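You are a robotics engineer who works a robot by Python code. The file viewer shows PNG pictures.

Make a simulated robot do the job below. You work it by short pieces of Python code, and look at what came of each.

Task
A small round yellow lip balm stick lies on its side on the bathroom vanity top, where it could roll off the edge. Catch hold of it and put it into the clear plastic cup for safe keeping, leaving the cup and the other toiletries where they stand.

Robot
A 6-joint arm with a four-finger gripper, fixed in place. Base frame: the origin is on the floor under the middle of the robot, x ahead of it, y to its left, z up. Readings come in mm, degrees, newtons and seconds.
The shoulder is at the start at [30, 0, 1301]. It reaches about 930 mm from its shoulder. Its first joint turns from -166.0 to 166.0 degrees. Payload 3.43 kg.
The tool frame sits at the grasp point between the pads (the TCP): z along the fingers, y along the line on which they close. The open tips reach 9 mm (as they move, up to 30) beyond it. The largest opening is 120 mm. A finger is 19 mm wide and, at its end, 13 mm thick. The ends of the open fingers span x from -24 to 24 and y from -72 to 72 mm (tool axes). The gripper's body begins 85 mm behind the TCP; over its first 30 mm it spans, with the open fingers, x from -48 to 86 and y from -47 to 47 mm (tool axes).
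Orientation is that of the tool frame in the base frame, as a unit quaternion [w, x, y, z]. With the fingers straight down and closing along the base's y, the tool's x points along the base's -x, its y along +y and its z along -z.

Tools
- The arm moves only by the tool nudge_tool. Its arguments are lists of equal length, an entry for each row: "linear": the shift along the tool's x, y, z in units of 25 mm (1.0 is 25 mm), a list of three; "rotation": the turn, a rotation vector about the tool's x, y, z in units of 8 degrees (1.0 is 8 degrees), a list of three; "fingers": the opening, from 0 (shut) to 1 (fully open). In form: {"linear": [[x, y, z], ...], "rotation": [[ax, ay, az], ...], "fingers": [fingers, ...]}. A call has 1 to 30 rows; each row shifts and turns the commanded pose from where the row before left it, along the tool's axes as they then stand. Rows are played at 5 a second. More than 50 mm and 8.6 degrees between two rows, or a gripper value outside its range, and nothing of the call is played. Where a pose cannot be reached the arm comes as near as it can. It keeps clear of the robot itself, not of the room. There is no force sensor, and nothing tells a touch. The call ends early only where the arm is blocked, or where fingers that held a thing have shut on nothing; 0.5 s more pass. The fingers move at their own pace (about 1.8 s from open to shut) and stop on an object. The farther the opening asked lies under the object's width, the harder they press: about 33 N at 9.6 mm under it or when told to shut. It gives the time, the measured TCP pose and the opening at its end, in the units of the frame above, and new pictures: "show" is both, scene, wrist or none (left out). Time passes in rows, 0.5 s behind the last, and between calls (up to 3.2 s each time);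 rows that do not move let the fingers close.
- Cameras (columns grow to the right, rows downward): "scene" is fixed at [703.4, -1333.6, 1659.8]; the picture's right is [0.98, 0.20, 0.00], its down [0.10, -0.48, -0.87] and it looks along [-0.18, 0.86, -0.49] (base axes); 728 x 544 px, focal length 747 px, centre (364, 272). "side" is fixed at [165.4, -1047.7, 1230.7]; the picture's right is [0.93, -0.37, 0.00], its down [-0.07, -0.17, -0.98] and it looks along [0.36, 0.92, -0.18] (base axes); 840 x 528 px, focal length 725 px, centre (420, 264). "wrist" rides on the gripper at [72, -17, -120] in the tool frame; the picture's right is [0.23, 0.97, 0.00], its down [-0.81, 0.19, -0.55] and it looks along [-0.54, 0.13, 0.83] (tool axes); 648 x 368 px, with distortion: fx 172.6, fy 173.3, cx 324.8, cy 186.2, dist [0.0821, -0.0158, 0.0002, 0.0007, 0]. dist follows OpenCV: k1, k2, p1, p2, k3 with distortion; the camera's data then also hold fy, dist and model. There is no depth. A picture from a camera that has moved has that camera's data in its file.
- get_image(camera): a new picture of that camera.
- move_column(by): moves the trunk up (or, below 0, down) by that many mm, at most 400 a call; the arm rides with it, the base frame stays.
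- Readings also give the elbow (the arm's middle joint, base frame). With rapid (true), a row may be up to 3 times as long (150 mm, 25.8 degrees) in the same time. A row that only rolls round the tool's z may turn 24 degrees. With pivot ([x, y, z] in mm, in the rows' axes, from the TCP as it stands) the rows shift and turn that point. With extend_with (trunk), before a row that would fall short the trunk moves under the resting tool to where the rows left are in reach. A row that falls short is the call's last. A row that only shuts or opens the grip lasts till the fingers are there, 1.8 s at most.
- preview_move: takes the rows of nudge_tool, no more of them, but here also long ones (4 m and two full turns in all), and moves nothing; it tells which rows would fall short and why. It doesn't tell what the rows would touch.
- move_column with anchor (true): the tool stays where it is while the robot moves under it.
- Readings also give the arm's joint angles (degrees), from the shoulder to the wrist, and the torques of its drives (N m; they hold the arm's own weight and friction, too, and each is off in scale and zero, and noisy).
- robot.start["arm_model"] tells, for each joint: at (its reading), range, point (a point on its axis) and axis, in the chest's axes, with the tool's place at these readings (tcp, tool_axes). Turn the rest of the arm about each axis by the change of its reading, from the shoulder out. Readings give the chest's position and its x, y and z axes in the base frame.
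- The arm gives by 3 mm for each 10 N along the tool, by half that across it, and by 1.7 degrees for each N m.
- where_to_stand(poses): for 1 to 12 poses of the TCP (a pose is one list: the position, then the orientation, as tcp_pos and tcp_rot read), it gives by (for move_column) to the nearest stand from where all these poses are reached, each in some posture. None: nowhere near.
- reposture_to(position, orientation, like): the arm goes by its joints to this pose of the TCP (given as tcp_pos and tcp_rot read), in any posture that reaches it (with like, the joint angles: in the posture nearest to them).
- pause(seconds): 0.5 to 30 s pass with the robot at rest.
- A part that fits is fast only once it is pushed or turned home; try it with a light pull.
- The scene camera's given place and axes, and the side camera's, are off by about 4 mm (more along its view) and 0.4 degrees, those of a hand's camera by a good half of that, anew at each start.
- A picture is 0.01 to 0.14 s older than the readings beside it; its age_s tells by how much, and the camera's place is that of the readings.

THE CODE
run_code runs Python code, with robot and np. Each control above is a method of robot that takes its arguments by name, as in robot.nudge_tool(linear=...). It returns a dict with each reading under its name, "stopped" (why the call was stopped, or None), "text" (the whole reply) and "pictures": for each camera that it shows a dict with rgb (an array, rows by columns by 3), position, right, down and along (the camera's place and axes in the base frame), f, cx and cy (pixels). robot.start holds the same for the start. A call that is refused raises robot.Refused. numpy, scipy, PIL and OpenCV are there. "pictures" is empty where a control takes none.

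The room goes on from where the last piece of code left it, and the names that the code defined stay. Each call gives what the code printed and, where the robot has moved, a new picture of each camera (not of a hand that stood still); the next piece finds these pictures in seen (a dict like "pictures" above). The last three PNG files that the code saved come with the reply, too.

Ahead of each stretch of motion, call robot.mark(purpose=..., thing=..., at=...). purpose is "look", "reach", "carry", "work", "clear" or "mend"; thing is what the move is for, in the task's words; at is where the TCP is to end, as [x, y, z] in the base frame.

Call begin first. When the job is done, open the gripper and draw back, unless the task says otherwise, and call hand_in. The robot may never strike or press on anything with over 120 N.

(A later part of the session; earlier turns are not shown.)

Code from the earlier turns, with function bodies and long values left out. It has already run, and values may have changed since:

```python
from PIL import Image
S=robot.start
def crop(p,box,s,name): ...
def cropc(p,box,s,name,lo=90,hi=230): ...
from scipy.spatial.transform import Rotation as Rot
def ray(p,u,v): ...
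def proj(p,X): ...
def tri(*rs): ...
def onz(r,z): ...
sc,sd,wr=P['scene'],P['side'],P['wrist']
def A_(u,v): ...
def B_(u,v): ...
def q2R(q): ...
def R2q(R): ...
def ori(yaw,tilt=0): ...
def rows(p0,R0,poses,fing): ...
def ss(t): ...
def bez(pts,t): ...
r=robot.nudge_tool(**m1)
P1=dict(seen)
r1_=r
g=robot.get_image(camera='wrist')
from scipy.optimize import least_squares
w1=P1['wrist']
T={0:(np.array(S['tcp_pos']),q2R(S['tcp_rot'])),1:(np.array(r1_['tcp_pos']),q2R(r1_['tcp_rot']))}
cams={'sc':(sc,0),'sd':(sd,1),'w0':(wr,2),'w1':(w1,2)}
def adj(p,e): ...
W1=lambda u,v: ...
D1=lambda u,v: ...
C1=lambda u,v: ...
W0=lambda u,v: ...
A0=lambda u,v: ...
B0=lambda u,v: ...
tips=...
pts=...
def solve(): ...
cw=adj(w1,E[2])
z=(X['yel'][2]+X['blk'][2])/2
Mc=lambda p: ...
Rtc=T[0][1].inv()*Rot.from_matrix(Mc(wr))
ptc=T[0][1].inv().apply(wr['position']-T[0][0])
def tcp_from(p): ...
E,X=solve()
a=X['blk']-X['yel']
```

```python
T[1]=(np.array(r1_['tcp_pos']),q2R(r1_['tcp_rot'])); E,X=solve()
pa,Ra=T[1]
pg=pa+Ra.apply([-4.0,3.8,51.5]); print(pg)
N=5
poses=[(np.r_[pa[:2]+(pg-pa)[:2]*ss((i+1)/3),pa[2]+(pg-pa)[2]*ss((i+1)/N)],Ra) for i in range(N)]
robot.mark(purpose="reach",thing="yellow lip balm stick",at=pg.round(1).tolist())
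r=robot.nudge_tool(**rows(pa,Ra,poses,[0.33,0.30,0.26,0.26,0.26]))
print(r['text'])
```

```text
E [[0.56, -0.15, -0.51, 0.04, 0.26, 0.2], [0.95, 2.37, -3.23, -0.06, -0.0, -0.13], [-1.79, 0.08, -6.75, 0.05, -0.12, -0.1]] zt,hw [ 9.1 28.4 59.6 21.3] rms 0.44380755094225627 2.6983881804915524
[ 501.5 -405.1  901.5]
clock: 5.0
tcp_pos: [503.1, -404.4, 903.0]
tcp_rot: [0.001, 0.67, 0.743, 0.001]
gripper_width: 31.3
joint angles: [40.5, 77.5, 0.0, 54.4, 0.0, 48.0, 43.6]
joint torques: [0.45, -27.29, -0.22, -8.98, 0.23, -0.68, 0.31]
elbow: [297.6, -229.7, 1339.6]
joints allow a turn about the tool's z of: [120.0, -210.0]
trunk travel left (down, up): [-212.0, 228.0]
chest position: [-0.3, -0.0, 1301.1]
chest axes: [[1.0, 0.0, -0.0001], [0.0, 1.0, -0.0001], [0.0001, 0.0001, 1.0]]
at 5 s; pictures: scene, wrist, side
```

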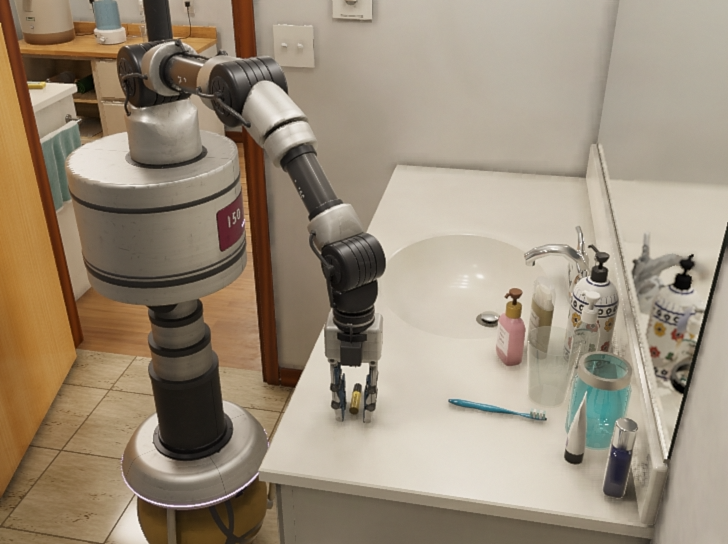

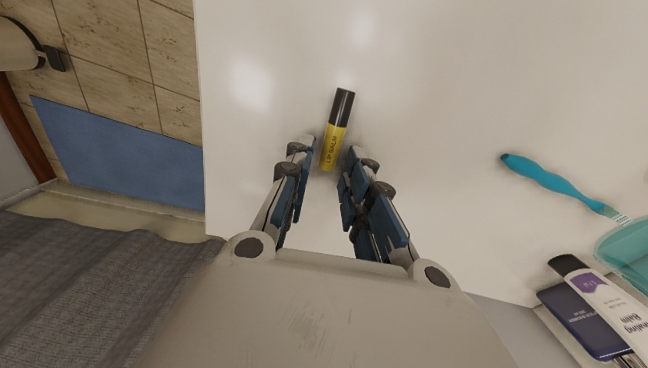

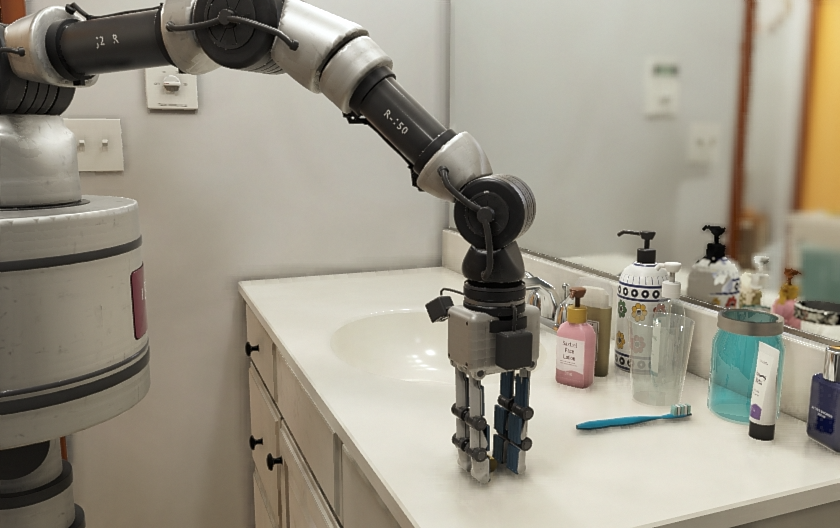

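```python
P2=dict(seen); r2_=r
crop(P2['wrist'],(275,75,395,205),8,'a.png')
crop(P2['side'],(440,410,550,505),9,'b.png')
crop(P2['scene'],(315,370,395,440),12,'c.png')
```

```text
at 5 s; pictures: a.png, b.png, c.png
```

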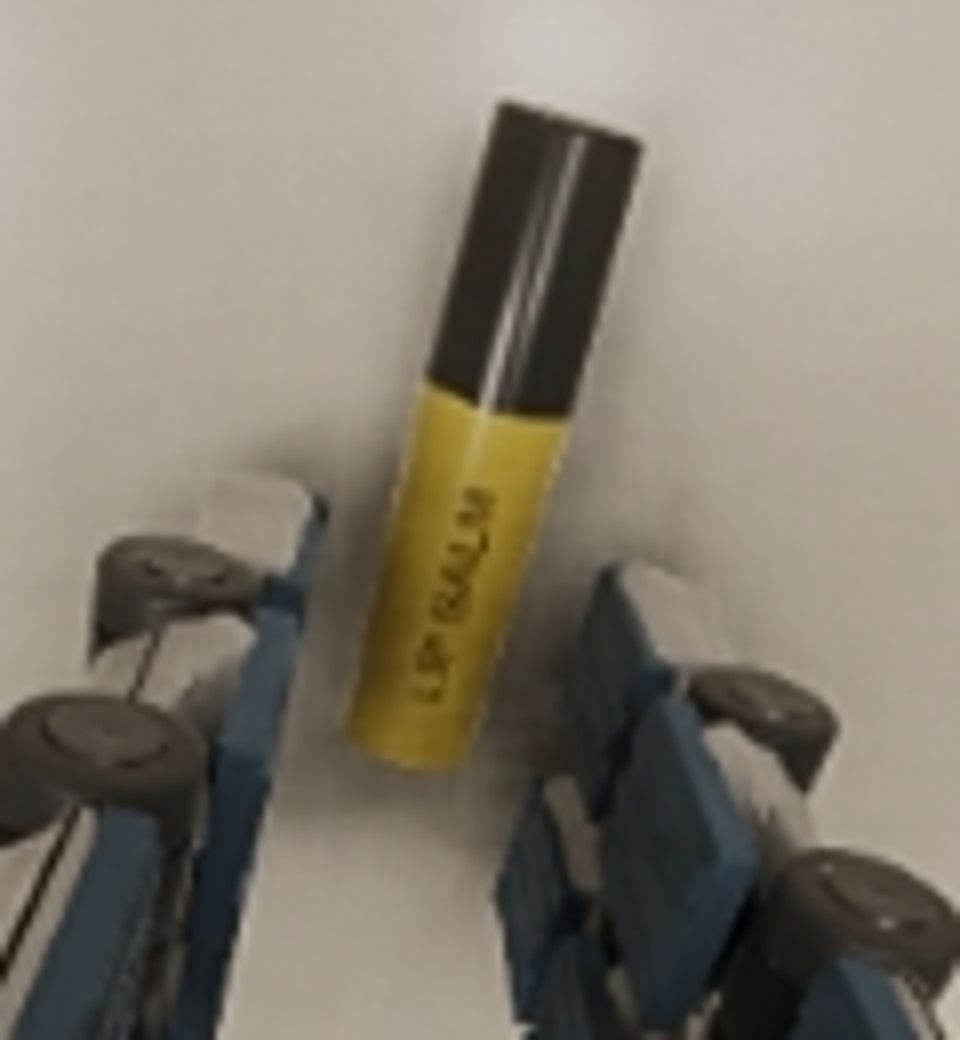

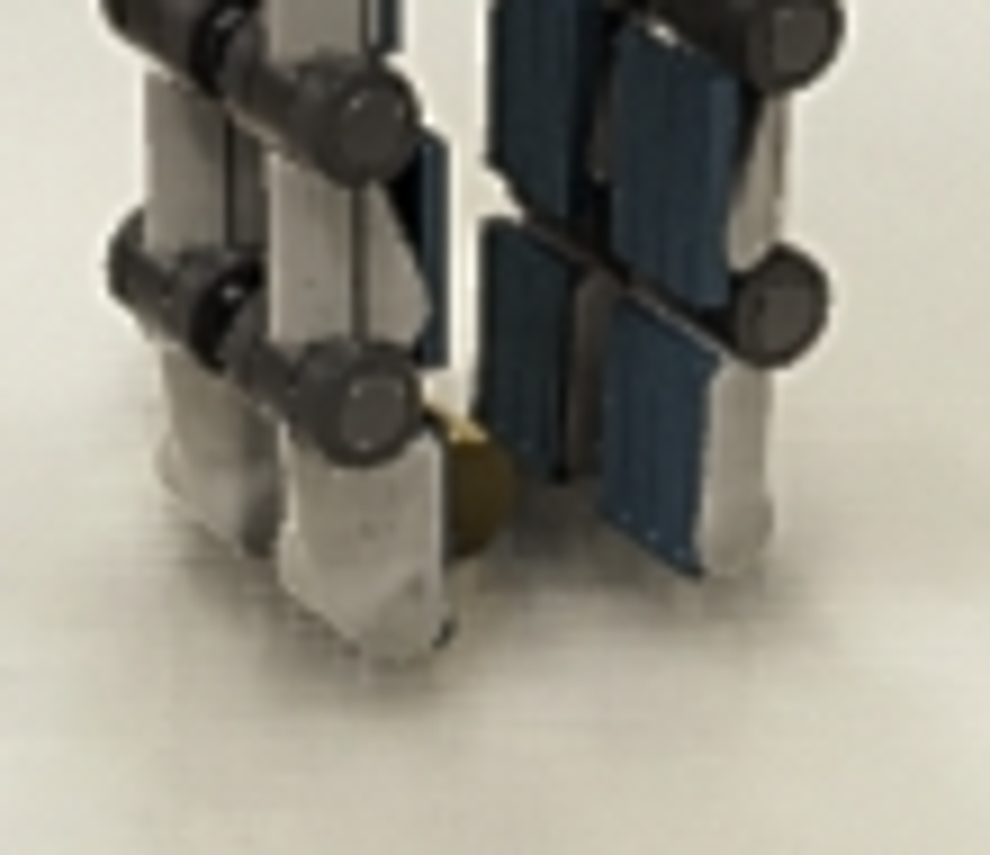

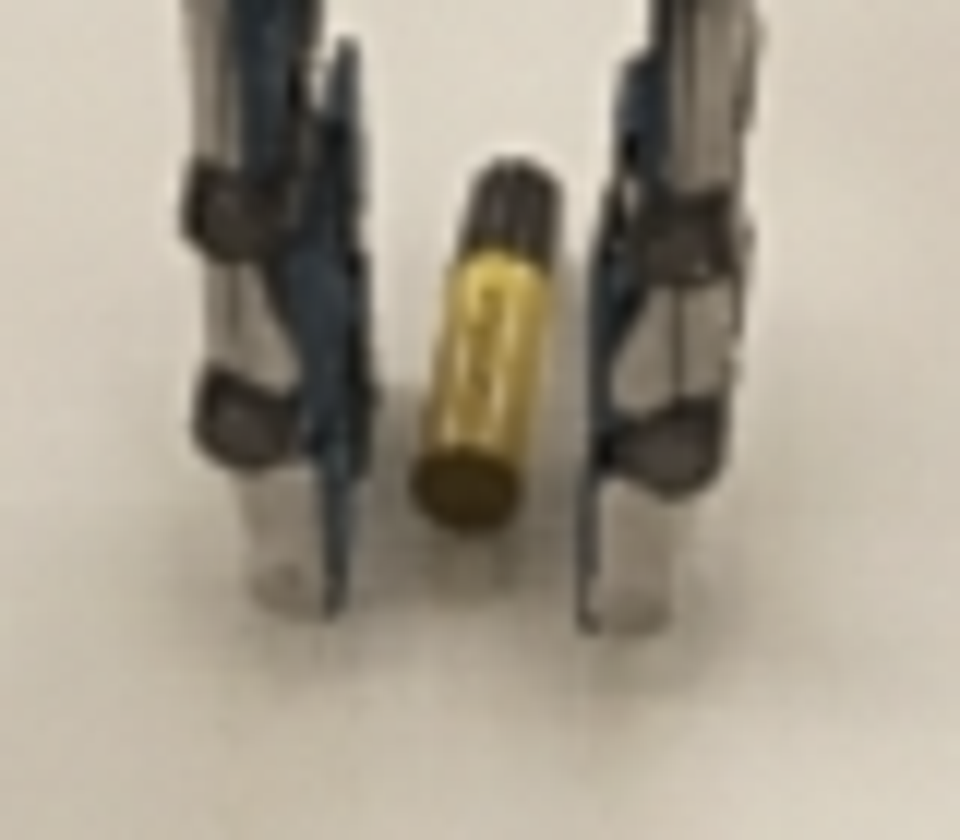

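```python
robot.mark(purpose="reach",thing="yellow lip balm stick",at=[503,-404.5,901])
r=robot.nudge_tool(linear=[[0,0,2/25],[0,0,0],[0,0,0]],rotation=[[0,0,0]]*3,fingers=[0.19,0.07,0.07])
print(r['text'])
```

```text
clock: 6.0
tcp_pos: [501.8, -405.2, 902.1]
tcp_rot: [0.001, 0.67, 0.743, 0.001]
gripper_width: 17.6
joint angles: [40.5, 77.6, 0.0, 54.4, 0.0, 47.9, 43.6]
joint torques: [0.18, -27.06, -0.22, -8.96, 0.25, -0.61, 0.26]
elbow: [298.6, -232.8, 1342.4]
joints allow a turn about the tool's z of: [120.0, -210.0]
trunk travel left (down, up): [-212.0, 228.0]
chest position: [-0.5, -0.1, 1301.1]
chest axes: [[1.0, 0.0, 0.0], [0.0, 1.0, 0.0], [0.0, 0.0, 1.0]]
at 6 s; pictures: scene, wrist, side
```

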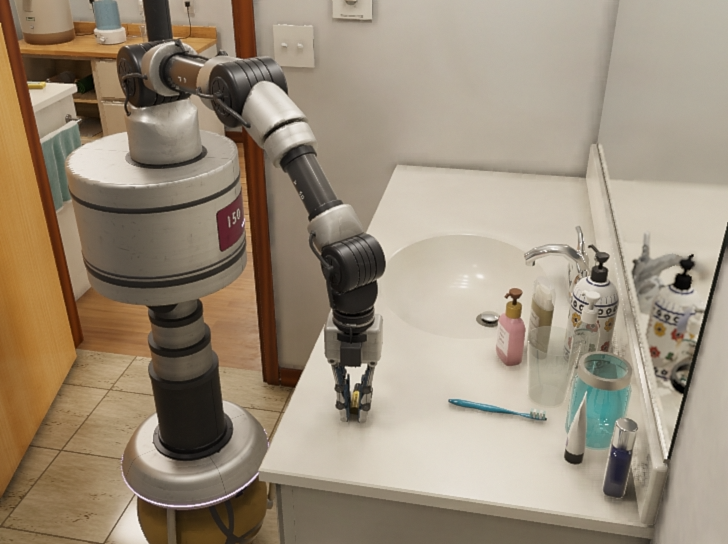

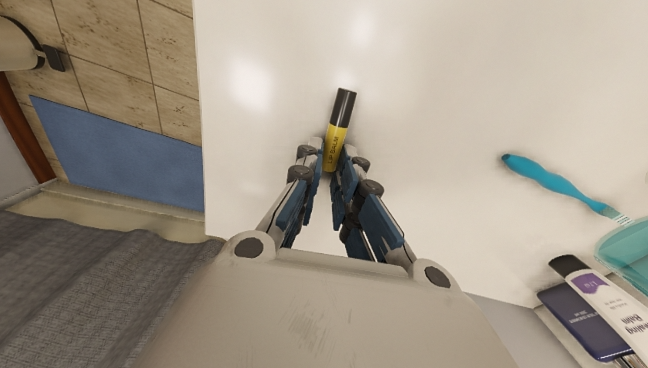

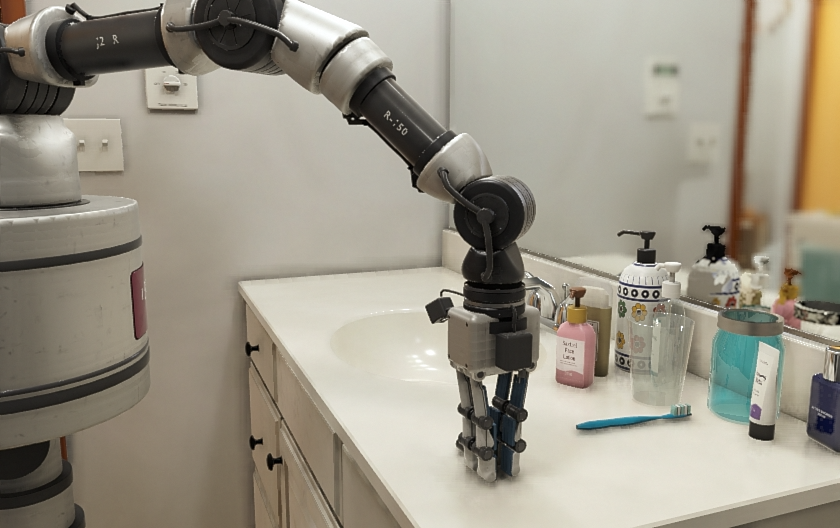

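```python
P3=dict(seen); r3_=r
from PIL import ImageDraw
def over(p,e,box,s,curves,name=None):
    q=adj(p,e)
    im=Image.fromarray(np.asarray(p['rgb']).astype(np.uint8)).crop(box); im=im.resize((im.width*s,im.height*s),Image.BICUBIC)
    d=ImageDraw.Draw(im)
    for c in curves:
        for u,v in (proj(q,c)-box[:2])*s: d.ellipse([u-2,v-2,u+2,v+2],fill=(255,0,0))
    if name: im.save(name)
    return im
def circ(c,r,n=36): t=np.linspace(0,2*np.pi,n,endpoint=False); return np.array(c)+r*np.c_[np.cos(t),np.sin(t),0*t]
def hcat(ims,name):
    o=Image.new('RGB',(sum(i.width for i in ims),max(i.height for i in ims)));x=0
    for i in ims: o.paste(i,(x,0)); x+=i.width
    o.save(name)
hcat([over(P3['wrist'],E[2],(285,80,385,230),6,[]),over(P3['scene'],E[0],(325,365,385,435),12,[])],'a.png')
cv=[circ(X['rim'],40.5),circ(X['bot'],29)]
hcat([over(P3['scene'],E[0],(515,290,605,420),7,cv),over(P3['side'],E[1],(615,255,715,415),6,cv)],'b.png')
over(w1,E[2],(548,90,648,220),6,cv,'c.png')
```

```text
at 6 s; pictures: a.png, b.png, c.png
```

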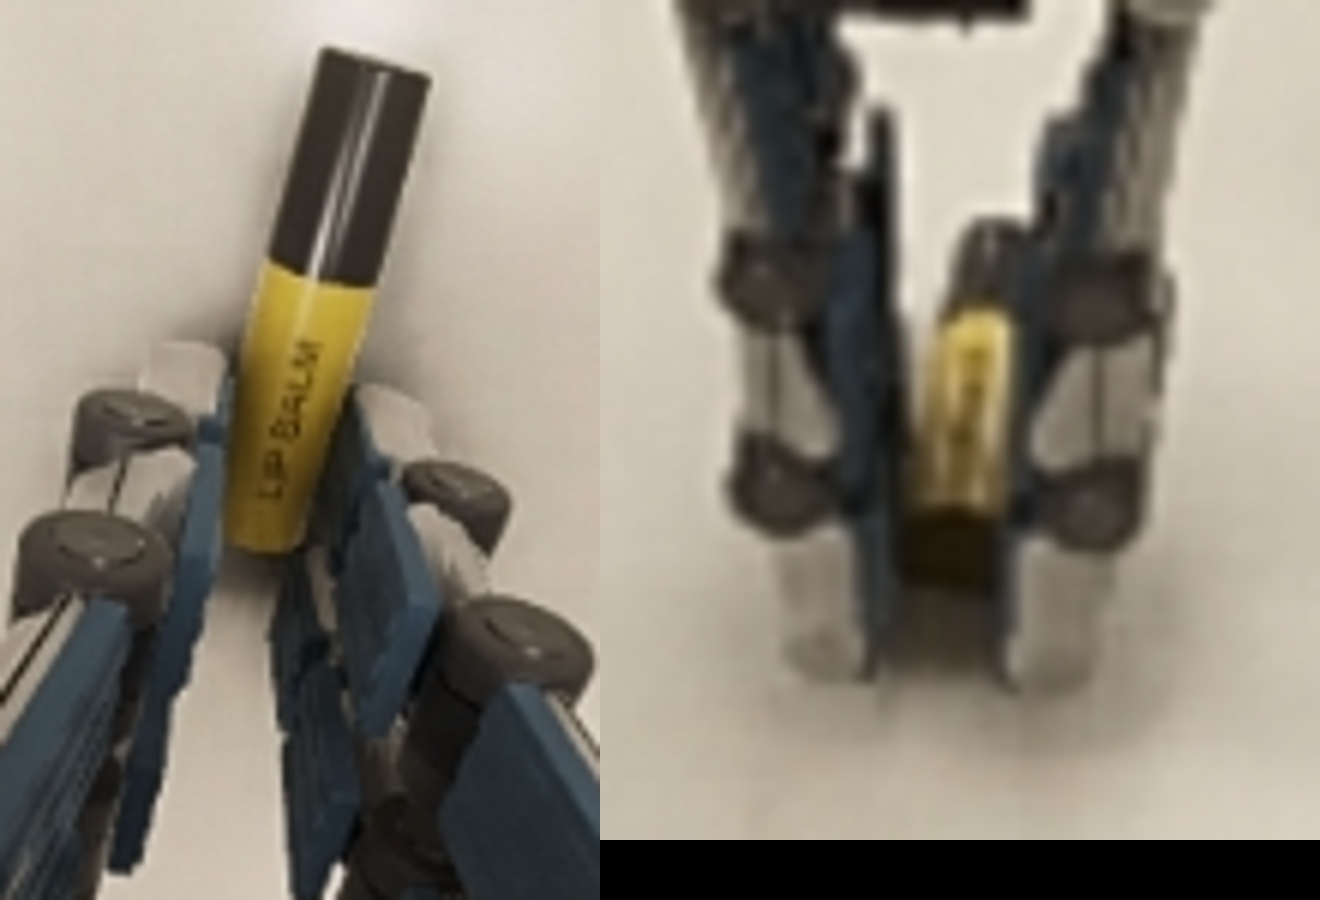

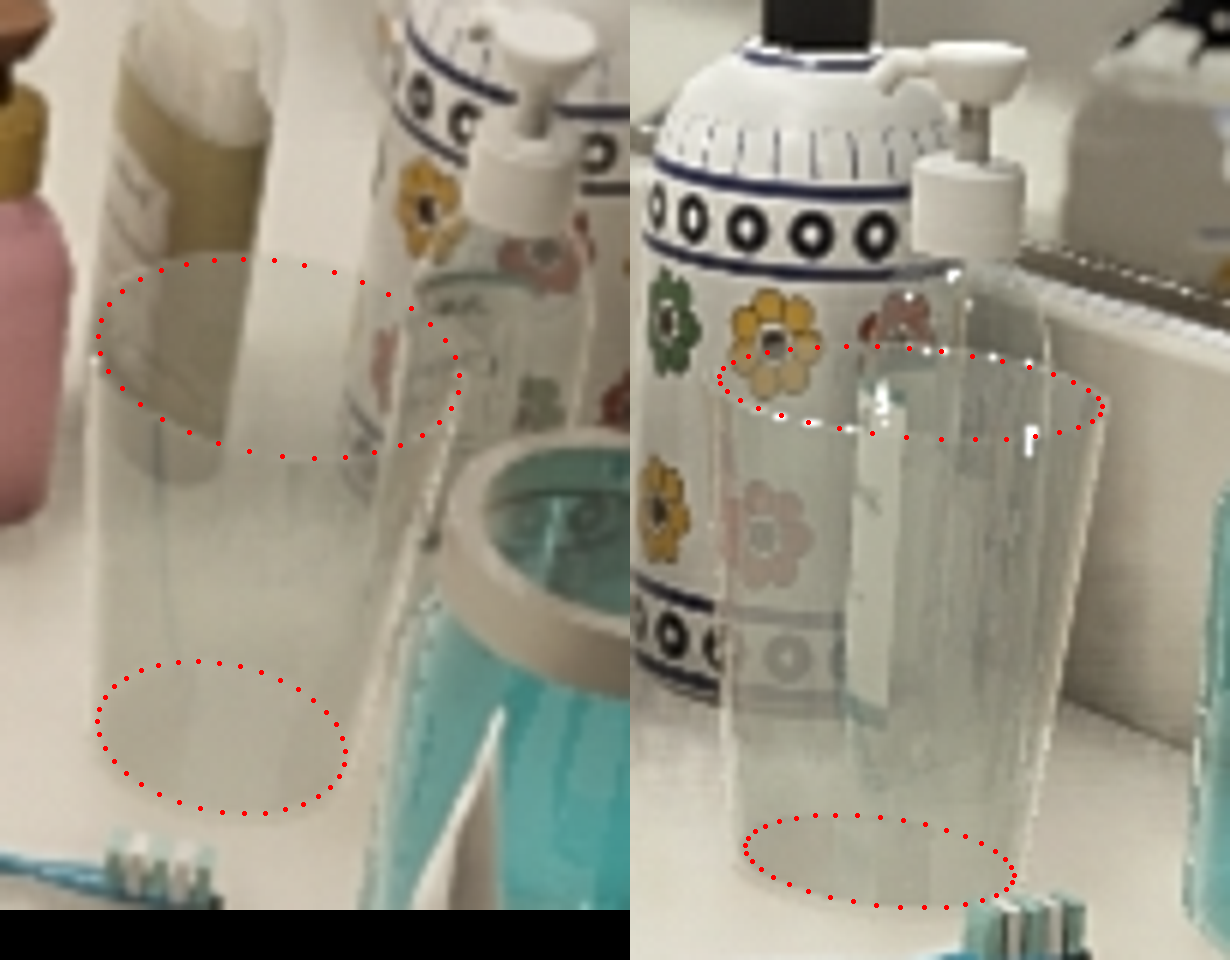

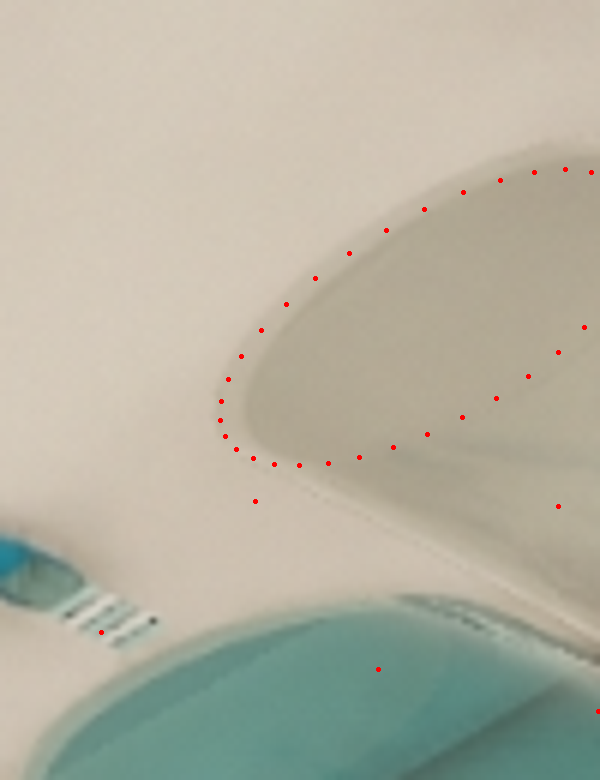

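```python
def hand(w):
    out=[]
    for z in np.arange(-85,30.1,2.5):
        hw=w/2+(13.5 if z>7 else 21); 
        if z<-40: hw=hw+(38-hw)*(-40-z)/45
        hx=24 if z>7 else 26
        for y in np.linspace(-hw,hw,13): out+=[[hx,y,z],[-hx,y,z]]
        for x in np.linspace(-hx,hx,15): out+=[[x,hw,z],[x,-hw,z]]
    return np.array(out)
stick=np.array([[x,8.3*np.cos(t),25+8.3*np.sin(t)] for x in np.linspace(0,66,12) for t in np.linspace(0,6.28,12)])
C=X['rim']
def cupd(Q):
    r=np.hypot(Q[:,0]-C[0],Q[:,1]-C[1]); p=np.c_[r,Q[:,2]]; a=np.array([27.5,871]); b=np.array([40,C[2]])
    t=np.clip((p-a)@(b-a)/((b-a)@(b-a)),0,1); return np.linalg.norm(p-a-t[:,None]*(b-a),axis=1).min()-1
H=hand(27)
for tilt in (45,50,55,60,65,70,80):
    R=ori(5,tilt); best=None
    for dx in np.arange(-35,15,2.):
        xy=C[:2]+dx*np.array([np.cos(np.radians(5)),np.sin(np.radians(5))])
        z=1080
        while z>950 and cupd(R.apply(H)+np.r_[xy,z-1])>6 and cupd(R.apply(stick)+np.r_[xy,z-1])>8: z-=1
        if best is None or z<best[0]: best=(z,dx,xy)
    p=np.r_[best[2],best[0]]
    print(tilt,best[1],p,'tip',p+R.apply([66,0,25])-C,'top',p+R.apply([0,0,25])-C)
```

```text
45 7.0 [ 816.1 -295.  1014. ] tip [-21.9  -1.9 -31.2] top [24.6  2.2 15.4]
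50 3.0 [ 812.1 -295.3 1010. ] tip [-20.2  -1.8 -37.5] top [22.1  1.9 13.1]
55 1.0 [ 810.1 -295.5 1011. ] tip [-16.3  -1.4 -38.3] top [21.4  1.9 15.8]
60 -3.0 [ 806.1 -295.9 1012. ] tip [-14.3  -1.3 -38.5] top [18.6  1.6 18.6]
65 -1.0 [ 808.1 -295.7 1012. ] tip [ -6.2  -0.5 -39.3] top [21.6  1.9 20.6]
70 -7.0 [ 802.2 -296.2 1013. ] tip [ -6.1  -0.5 -38.4] top [16.4  1.4 23.6]
80 -9.0 [ 800.2 -296.4 1013. ] tip [  4.1   0.4 -37.2] top [15.6  1.4 27.8]
at 6 s; pictures: none, as the robot has not moved
```

```python
print('nozzle',tri(ray(adj(sc,E[0]),583.3,293.6),ray(adj(sd,E[1]),657.5,269.7)))
from scipy.spatial.transform import Slerp
pa,Ra=np.array([502.3,-404.8,901.5]),q2R(r3_['tcp_rot'])
Rr=ori(5,70); ph=np.array([800,-297,1068.])
N=19
ctrl=[pa,pa+[0,0,110],[600,-350,1090],[770,-300,1115],ph]
tt=np.linspace(0,1,400); B=np.array([bez(ctrl,t) for t in tt]); sl=np.r_[0,np.cumsum(np.linalg.norm(np.diff(B,axis=0),axis=1))]
sp=Slerp([0,1],Rot.concatenate([Ra,Rr]))
wv=np.r_[0,0.2,0.6,[1]*11,0.8,0.5,0.2,0,0]; fr=np.minimum(np.cumsum(wv)/wv.sum(),1)
poses=[(bez(ctrl,np.interp(ss((i+1)/N)*sl[-1],sl,tt)),sp(fr[i])) for i in range(N)]
m2=rows(pa,Ra,poses,[0.07]*N)
am=S['arm_model']
def fk(q):
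    p=np.array(am['tcp']);R=Rot.from_matrix(np.array(am['tool_axes']).T)
    for i in range(6,-1,-1):
        Q=Rot.from_rotvec(np.array(am['axis'][i])*(q[i]-am['at'][i]),degrees=True); o=np.array(am['point'][i]); p=o+Q.apply(p-o);R=Q*R
    return p+[0,0,1301],R
def ik(p,R,q):
    def f(q): a,b=fk(q); return np.r_[a-p,(b*R.inv()).as_rotvec()*300,q[2]]
    return least_squares(f,q).x
q=np.array(r3_['joint angles'])
for (p,R),l,a in zip(poses,m2['linear'],m2['rotation']):
    q=ik(p,R,q)
    print(p,round(np.linalg.norm(l)*25),round(np.linalg.norm(a)*8,1),'tip',p+R.apply([66,0,25]),'clr',round(cupd(R.apply(stick)+p)),q)
print(robot.preview_move(**m2)['text'])
```

```text
nozzle (array([ 849.7, -232.5, 1036.2]), array([0.8, 0.8]))
[ 502.3 -404.8  904.8] 3 0.0 tip [ 495.6 -339.1  879.8] clr 277 [40.6 77.4 -0.  54.3  0.1 48.2 43.3]
[ 502.8 -404.5  914.3] 10 1.6 tip [ 495.2 -339.3  888.4] clr 276 [40.6 75.2  0.  57.4  0.2 46.2 42.2]
[ 504.7 -403.5  929.2] 15 4.9 tip [ 494.5 -339.9  900.3] clr 275 [40.5 70.9 -0.  64.2  0.6 40.1 38.5]
[ 509.4 -401.   948.1] 20 8.2 tip [ 495.3 -340.7  914.4] clr 270 [40.4 65.6 -0.  73.2  2.3 30.8 31.4]
[ 518.2 -396.6  969.7] 24 8.2 tip [ 501.1 -340.2  930.9] clr 257 [40.1 61.1 -0.  80.1  6.4 22.9 22.1]
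[ 531.8 -390.1  992.1] 27 8.2 tip [ 512.4 -338.2  948.4] clr 238 [39.5 57.5  0.  85.3 15.1 16.2  8.6]
[ 550.2 -381.8 1013.6] 30 8.2 tip [ 529.4 -334.8  965.2] clr 216 [ 38.6  54.8  -0.   88.9  33.1  11.3 -14. ]
[ 572.7 -372.  1033.1] 31 8.2 tip [ 551.3 -330.5  980.3] clr 191 [ 37.6  53.1  -0.   90.9  65.2   9.1 -50.4]
[ 598.3 -361.5 1050.1] 32 8.2 tip [ 577.3 -325.6  993.1] clr 167 [ 36.4  52.5   0.   91.5  96.5  10.8 -86.2]
[ 625.9 -350.8 1064.1] 33 8.2 tip [ 606.2 -320.7 1003.4] clr 143 [  35.2   53.    -0.    90.8  113.4   14.6 -107.5]
[ 654.6 -340.2 1075.1] 32 8.2 tip [ 636.9 -316.  1011.2] clr 120 [  34.2   54.4    0.    88.9  120.9   19.1 -119.7]
[ 683.2 -330.1 1082.9] 31 8.2 tip [ 668.5 -311.8 1016.4] clr 96 [  33.4   56.7    0.    85.7  123.7   23.8 -127.2]
[ 710.9 -320.9 1087.7] 30 8.2 tip [ 699.8 -308.3 1019.1] clr 71 [  32.8   59.9   -0.    81.2  123.7   28.6 -132.3]
[ 736.6 -312.9 1089.3] 27 8.2 tip [ 729.9 -305.6 1019.4] clr 47 [  32.5   63.9   -0.    75.5  122.    33.2 -135.7]
[ 759.4 -306.3 1087.8] 24 6.5 tip [ 756.6 -303.  1017.4] clr 33 [  32.1   68.2    0.    68.8  119.4   36.4 -136.9]
[ 777.9 -301.5 1083.5] 20 4.1 tip [ 777.8 -300.5 1012.9] clr 31 [  31.6   72.2   -0.    62.3  116.9   37.8 -136.2]
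[ 791.1 -298.5 1077. ] 15 1.6 tip [ 792.  -298.4 1006.4] clr 31 [  31.1   75.4    0.    57.   115.1   37.7 -134.6]
[ 798.  -297.2 1070.7] 9 0.0 tip [ 799.  -297.2 1000.1] clr 30 [  30.6   77.3    0.    54.   114.2   36.9 -133.1]
[ 800. -297. 1068.] 3 0.0 tip [ 800.9 -296.9  997.4] clr 30 [  30.5   78.     0.    52.9  113.9   36.7 -132.7]
every row is in reach
at 6 s; pictures: scene, wrist, side
```

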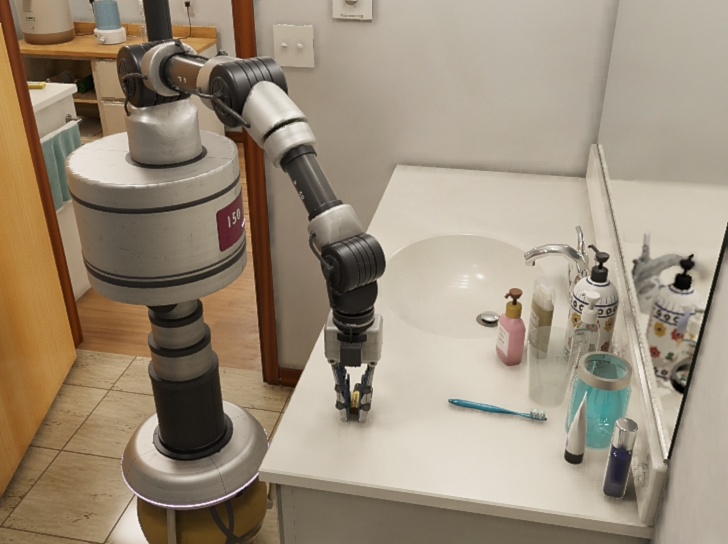

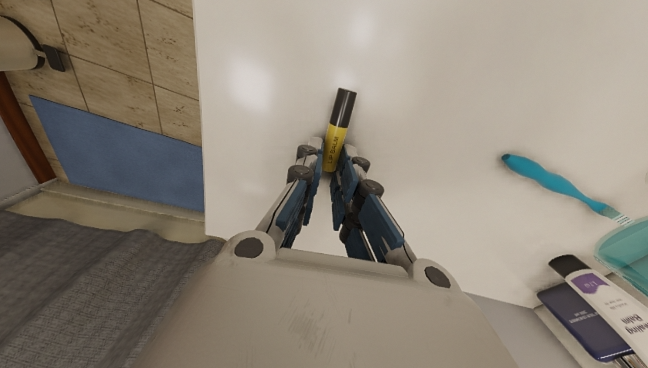

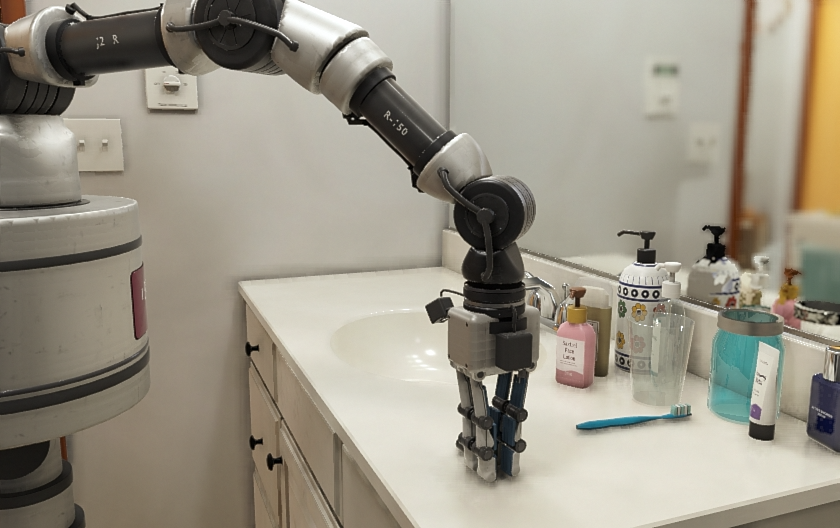

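```python
N=20
wv=np.r_[0,0.25,0.65,[1]*12,0.75,0.5,0.2,0,0]; fr=np.minimum(np.cumsum(wv)/wv.sum(),1)
def oo(s):
    az=5+12*(1-s)
    return ori(az,70*s)*Rot.from_euler('z',(84+17)*(1-s),degrees=True)
print((oo(0).inv()*Ra).magnitude()*57.3)
poses=[(bez(ctrl,np.interp(ss((i+1)/N)*sl[-1],sl,tt)),oo(fr[i])) for i in range(N)]
m2=rows(pa,Ra,poses,[0.07]*N)
q=np.array(r3_['joint angles'])
for (p,R),l,a in zip(poses,m2['linear'],m2['rotation']):
    q=ik(p,R,q)
    print(p,round(np.linalg.norm(l)*25),round(np.linalg.norm(a)*8,1),'tip',p+R.apply([66,0,25]),'clr',round(cupd(R.apply(stick)+p)),q)
print(robot.preview_move(**m2)['text'])
```

```text
0.18298772384348722
[ 502.3 -404.8  904.5] 3 0.2 tip [ 495.4 -339.1  879.5] clr 277 [40.6 77.5 -0.  54.   0.  48.5 43.4]
[ 502.7 -404.6  913.1] 9 2.0 tip [ 494.6 -339.   888.4] clr 277 [41.  75.8 -0.  56.1  1.4 47.4 40.5]
[ 504.3 -403.7  926.6] 14 5.1 tip [ 492.9 -338.5  902.1] clr 276 [41.9 72.9  0.  60.2  5.3 44.8 32.8]
[ 508.2 -401.7  944.1] 18 7.9 tip [ 492.  -337.7  919. ] clr 271 [43.2 69.3 -0.  65.1 12.  41.3 20.3]
[ 515.6 -397.9  964.2] 22 7.9 tip [ 495.  -336.   937.3] clr 258 [44.1 66.1  0.  69.2 19.4 38.9  7.4]
[ 527.2 -392.3  985.4] 25 7.9 tip [ 503.  -333.1  955.6] clr 242 [44.5 63.2  0.  72.4 27.2 37.3 -5.5]
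[ 543.3 -384.9 1006.2] 27 7.9 tip [ 516.2 -329.   972.7] clr 221 [ 44.4  60.9  -0.   74.7  35.2  36.2 -18.1]
[ 563.3 -376.  1025.6] 29 8.0 tip [ 534.4 -324.1  987.6] clr 199 [ 43.9  59.3   0.   76.2  43.4  35.5 -30.5]
[ 586.5 -366.3 1042.8] 30 8.0 tip [ 557.  -318.8  999.7] clr 176 [ 43.   58.4  -0.   76.9  51.7  35.  -42.7]
[ 611.9 -356.1 1057.5] 31 8.0 tip [ 583.1 -313.7 1009.1] clr 152 [ 41.8  58.1  -0.   77.   60.2  34.5 -55. ]
[ 638.8 -345.9 1069.4] 31 8.1 tip [ 611.8 -308.9 1015.7] clr 131 [ 40.3  58.6  -0.   76.4  69.   34.3 -67.5]
[ 666.1 -336.  1078.6] 30 8.1 tip [ 642.3 -305.  1019.9] clr 112 [ 38.8  59.7  -0.   75.2  78.1  34.2 -80.4]
[ 693.1 -326.8 1085. ] 29 8.2 tip [ 673.5 -302.1 1021.8] clr 92 [ 37.2  61.4  -0.   73.5  87.4  34.6 -93.6]
[ 718.9 -318.4 1088.5] 27 8.2 tip [ 704.4 -300.5 1021.8] clr 67 [  35.6   63.8    0.    71.2   96.5   35.4 -106.8]
[ 742.6 -311.1 1089.2] 25 8.3 tip [ 734.1 -300.3 1020. ] clr 44 [  34.2   66.7    0.    68.4  105.3   36.8 -119.9]
[ 763.4 -305.2 1087.2] 22 6.2 tip [ 759.7 -299.9 1016.9] clr 32 [  32.9   69.9   -0.    64.6  111.1   37.7 -128.6]
[ 780.3 -300.9 1082.6] 18 4.2 tip [ 779.9 -299.3 1012.1] clr 31 [  31.8   73.     0.    60.5  114.4   38.  -133.5]
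[ 792.  -298.3 1076.3] 14 1.7 tip [ 792.9 -298.2 1005.7] clr 31 [  31.    75.6   -0.    56.6  115.    37.6 -134.4]
[ 798.2 -297.2 1070.4] 9 0.0 tip [ 799.2 -297.1  999.9] clr 30 [  30.6   77.3    0.    53.9  114.2   36.9 -133.1]
[ 800. -297. 1068.] 3 0.0 tip [ 800.9 -296.9  997.4] clr 30 [  30.5   78.     0.    52.9  113.9   36.7 -132.7]
every row is in reach
at 6 s; pictures: scene, wrist, side
```

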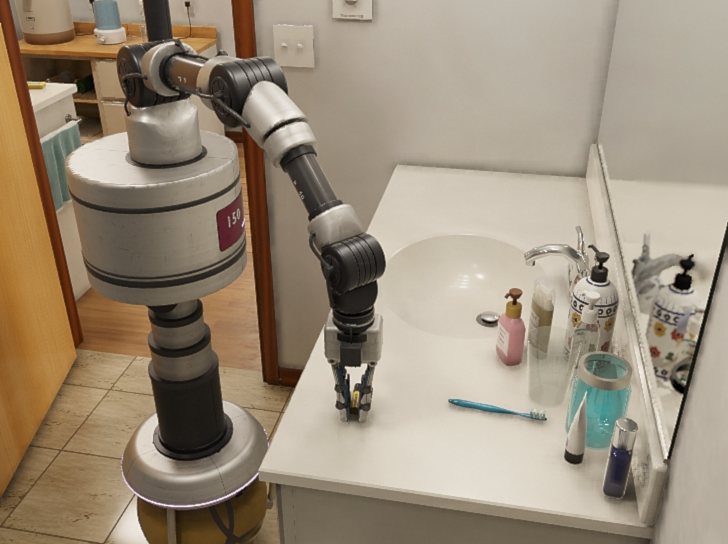

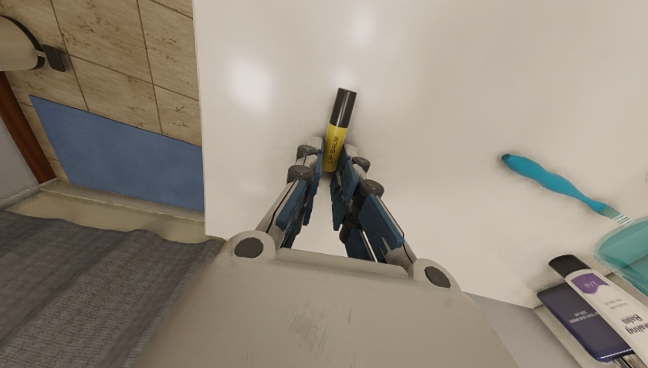

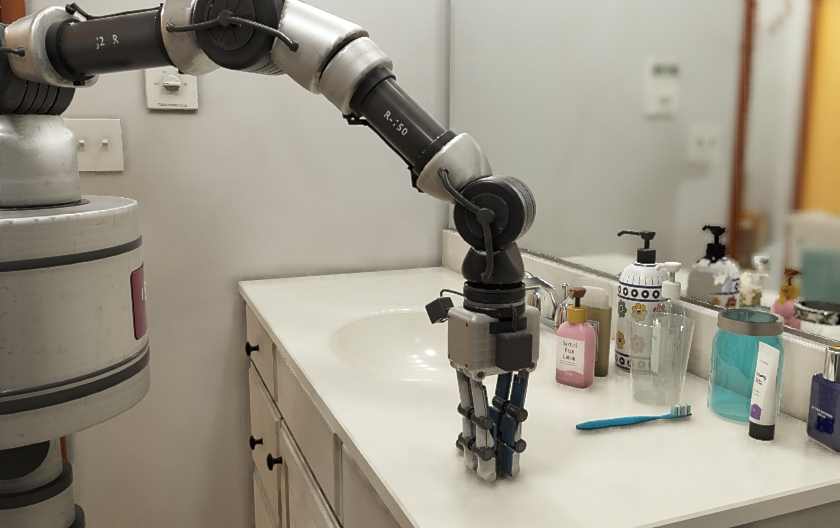

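```python
robot.mark(purpose="carry",thing="yellow lip balm stick",at=ph.tolist())
r=robot.nudge_tool(**m2)
print(r['text'])
```

```text
clock: 10.4
tcp_pos: [800.7, -296.2, 1067.2]
tcp_rot: [0.572, -0.035, 0.819, 0.024]
gripper_width: 17.6
joint angles: [30.4, 78.0, 0.0, 53.0, 114.2, 36.5, -132.8]
joint torques: [-0.11, -28.6, -0.18, -11.04, 1.15, 0.75, 0.33]
elbow: [339.4, -180.1, 1340.1]
joints allow a turn about the tool's z of: [300.0, -40.0]
trunk travel left (down, up): [-212.0, 228.0]
chest position: [-0.5, -0.1, 1301.1]
chest axes: [[1.0, 0.0, 0.0], [0.0, 1.0, 0.0], [0.0, 0.0, 1.0]]
at 10 s; pictures: scene, wrist, side
```

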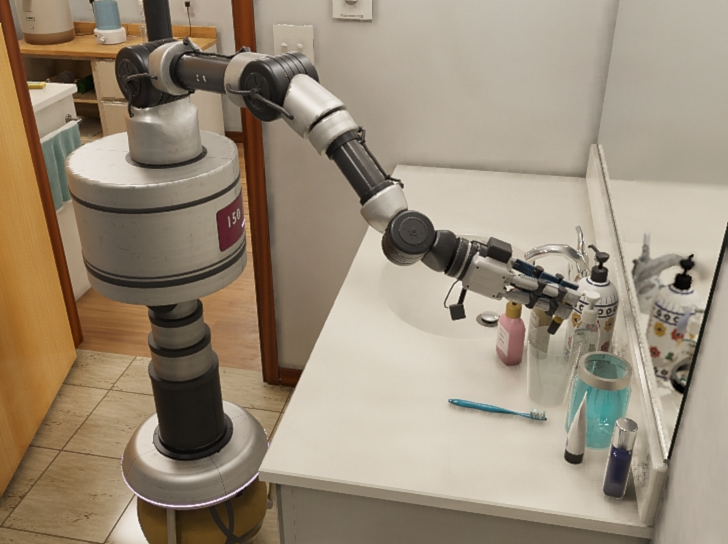

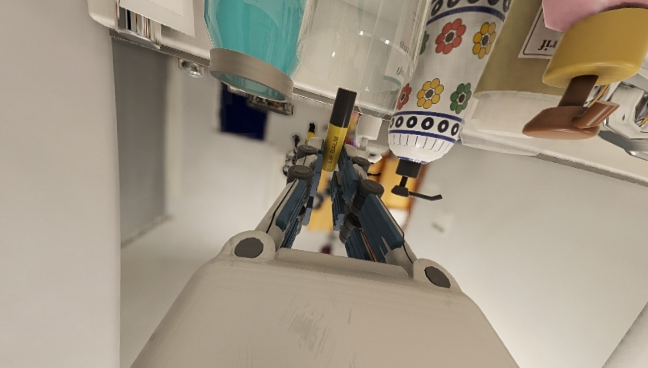

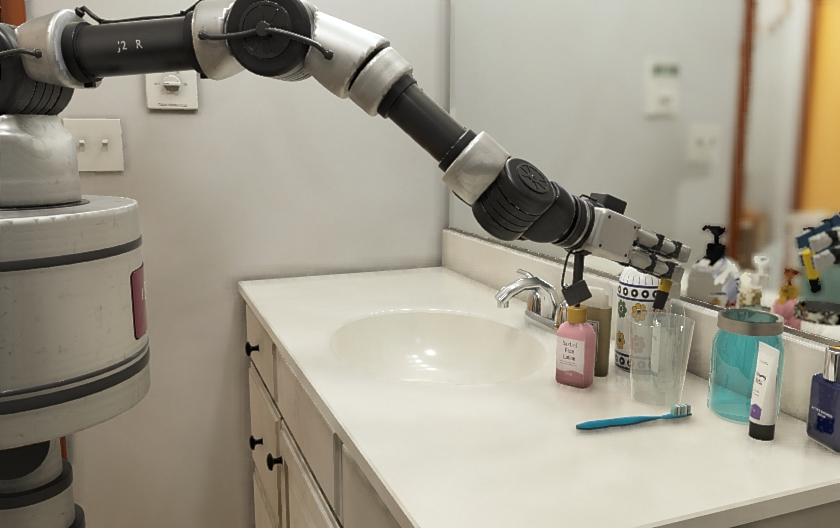

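```python
P4=dict(seen); r4_=r
pa,Ra=np.array(r['tcp_pos']),q2R(r['tcp_rot'])
mk=pa+Ra.apply([[66,0,25],[24,-21,30],[-24,-21,30],[26,-22,-2],[26,-22,-33]])
hcat([over(P4['scene'],E[0],(505,265,605,410),7,cv+[mk]),over(P4['side'],E[1],(610,225,715,410),6,cv+[mk])],'a.png')
over(P4['wrist'],E[2],(250,0,450,180),5,[circ(X['rim'],40.5),mk],'b.png')
```

```text
at 10 s; pictures: a.png, b.png
```

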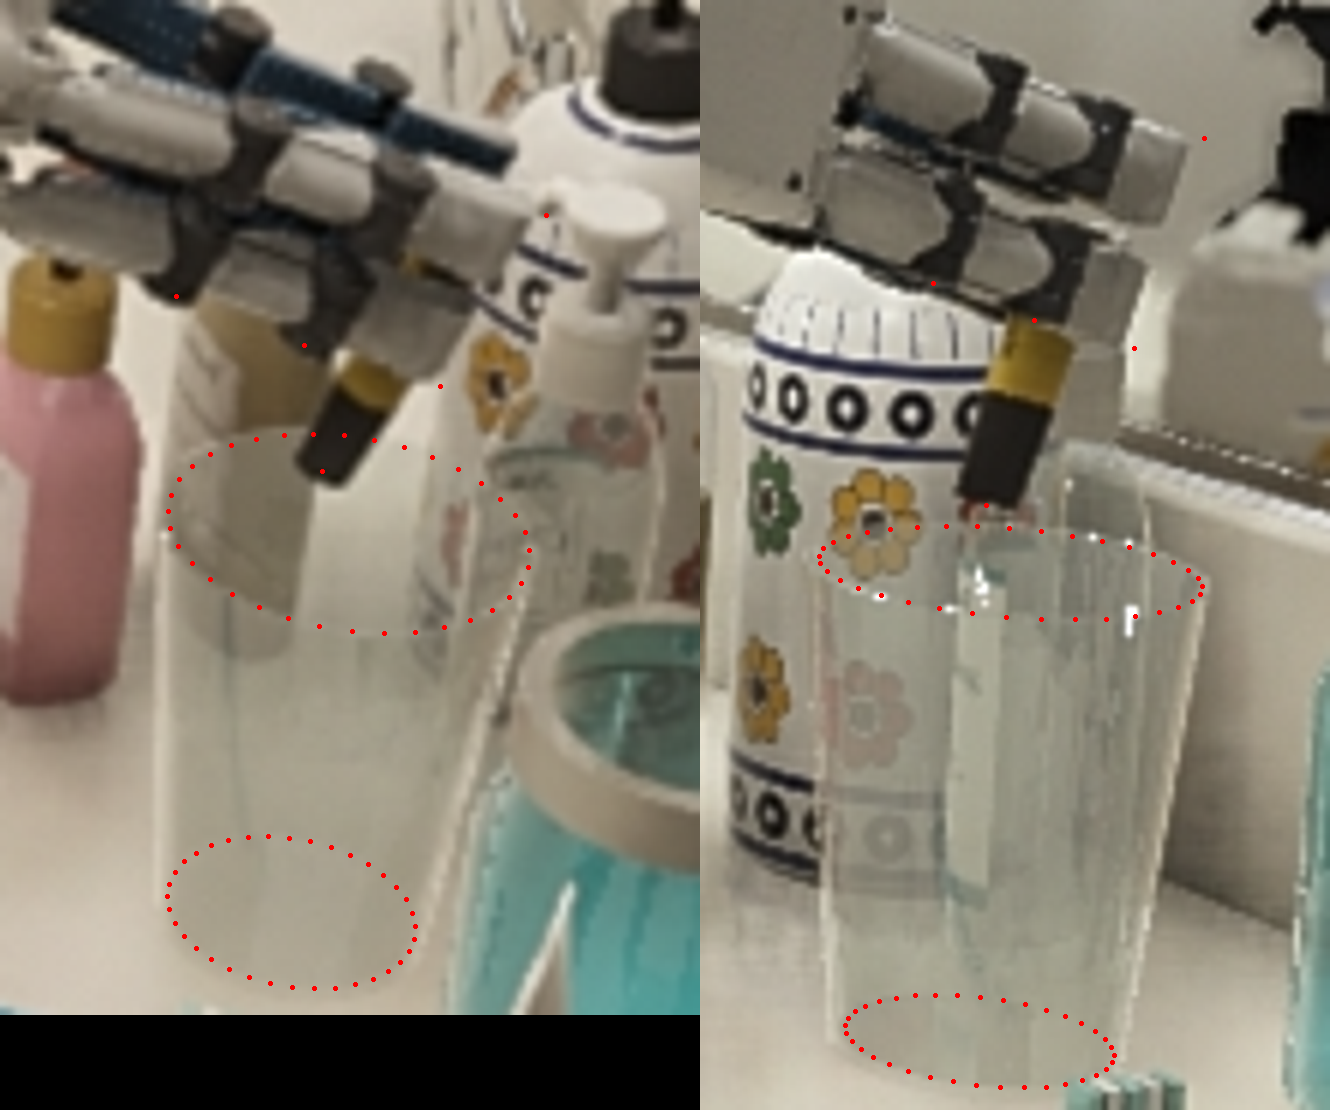

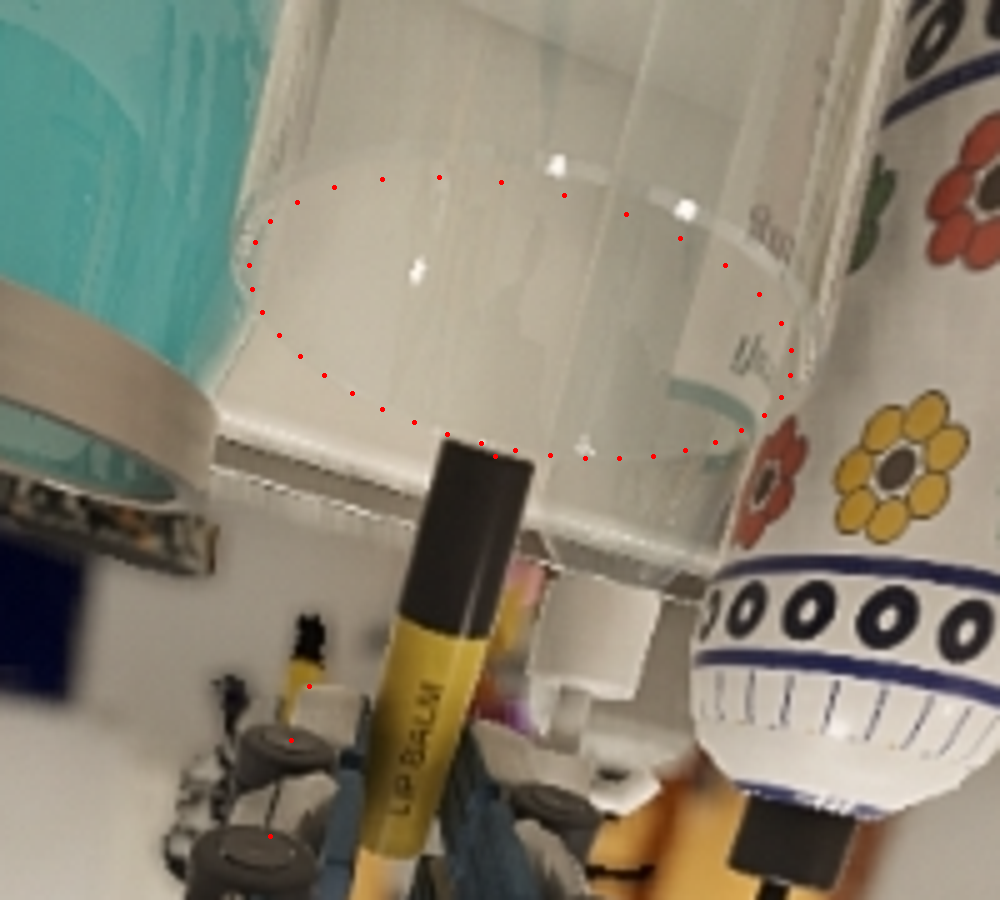

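```python
pr=np.array([802,-295.5,1013.])
N=6
poses=[(pa+(pr-pa)*ss((i+1)/N),Ra) for i in range(N)]
print(cupd(Ra.apply(hand(30))+pr))
robot.mark(purpose="carry",thing="yellow lip balm stick",at=pr.tolist())
r=robot.nudge_tool(**rows(pa,Ra,poses,[0.07]*N))
print(r['text'])
```

```text
5.170623961220951
clock: 11.9
tcp_pos: [799.8, -294.4, 1010.7]
tcp_rot: [0.571, -0.034, 0.82, 0.024]
gripper_width: 17.6
joint angles: [30.3, 86.4, 0.0, 45.3, 115.1, 36.7, -133.9]
joint torques: [-0.08, -29.79, -0.43, -11.05, 1.28, 0.99, 0.29]
elbow: [335.7, -176.9, 1286.8]
joints allow a turn about the tool's z of: [300.0, -40.0]
trunk travel left (down, up): [-212.0, 228.0]
chest position: [-0.5, -0.1, 1301.1]
chest axes: [[1.0, 0.0, 0.0], [0.0, 1.0, 0.0], [0.0, 0.0, 1.0]]
at 12 s; pictures: scene, wrist, side
```

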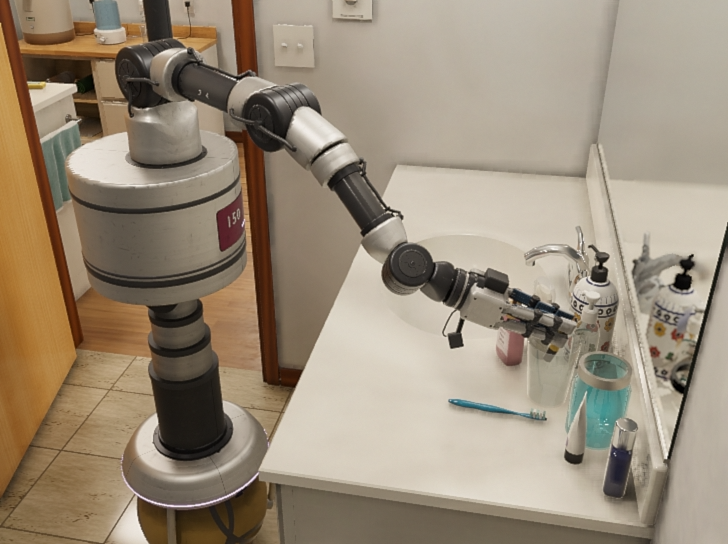

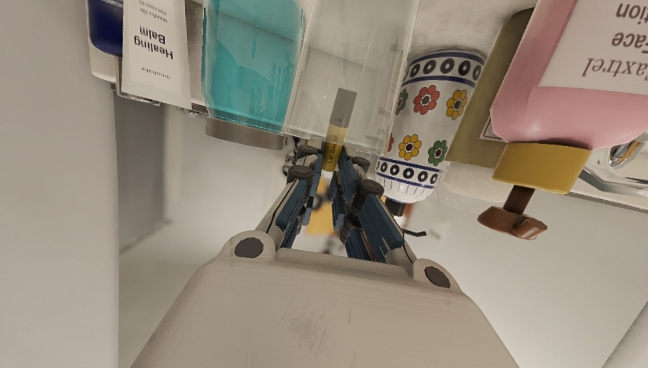

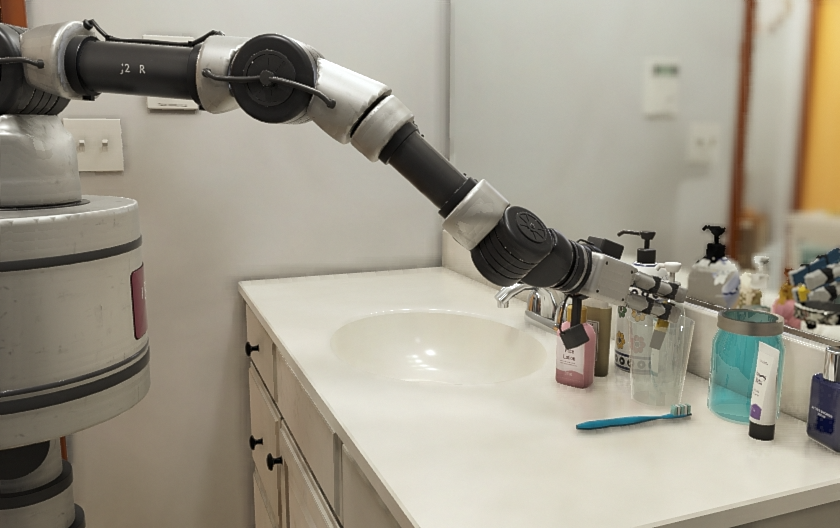

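```python
P5=dict(seen); r5_=r
pa,Ra=np.array(r['tcp_pos']),q2R(r['tcp_rot'])
print([round(cupd(Ra.apply(hand(w))+pa),1) for w in (18,24,27,30)], tcp_from(P5['wrist'])[0])
hcat([over(P5['scene'],E[0],(505,285,605,410),7,cv),over(P5['side'],E[1],(610,255,715,410),6,cv)],'a.png')
```

```text
[np.float64(5.3), np.float64(3.5), np.float64(2.9), np.float64(2.7)] [ 800.  -294.1 1010.8]
at 12 s; pictures: a.png
```

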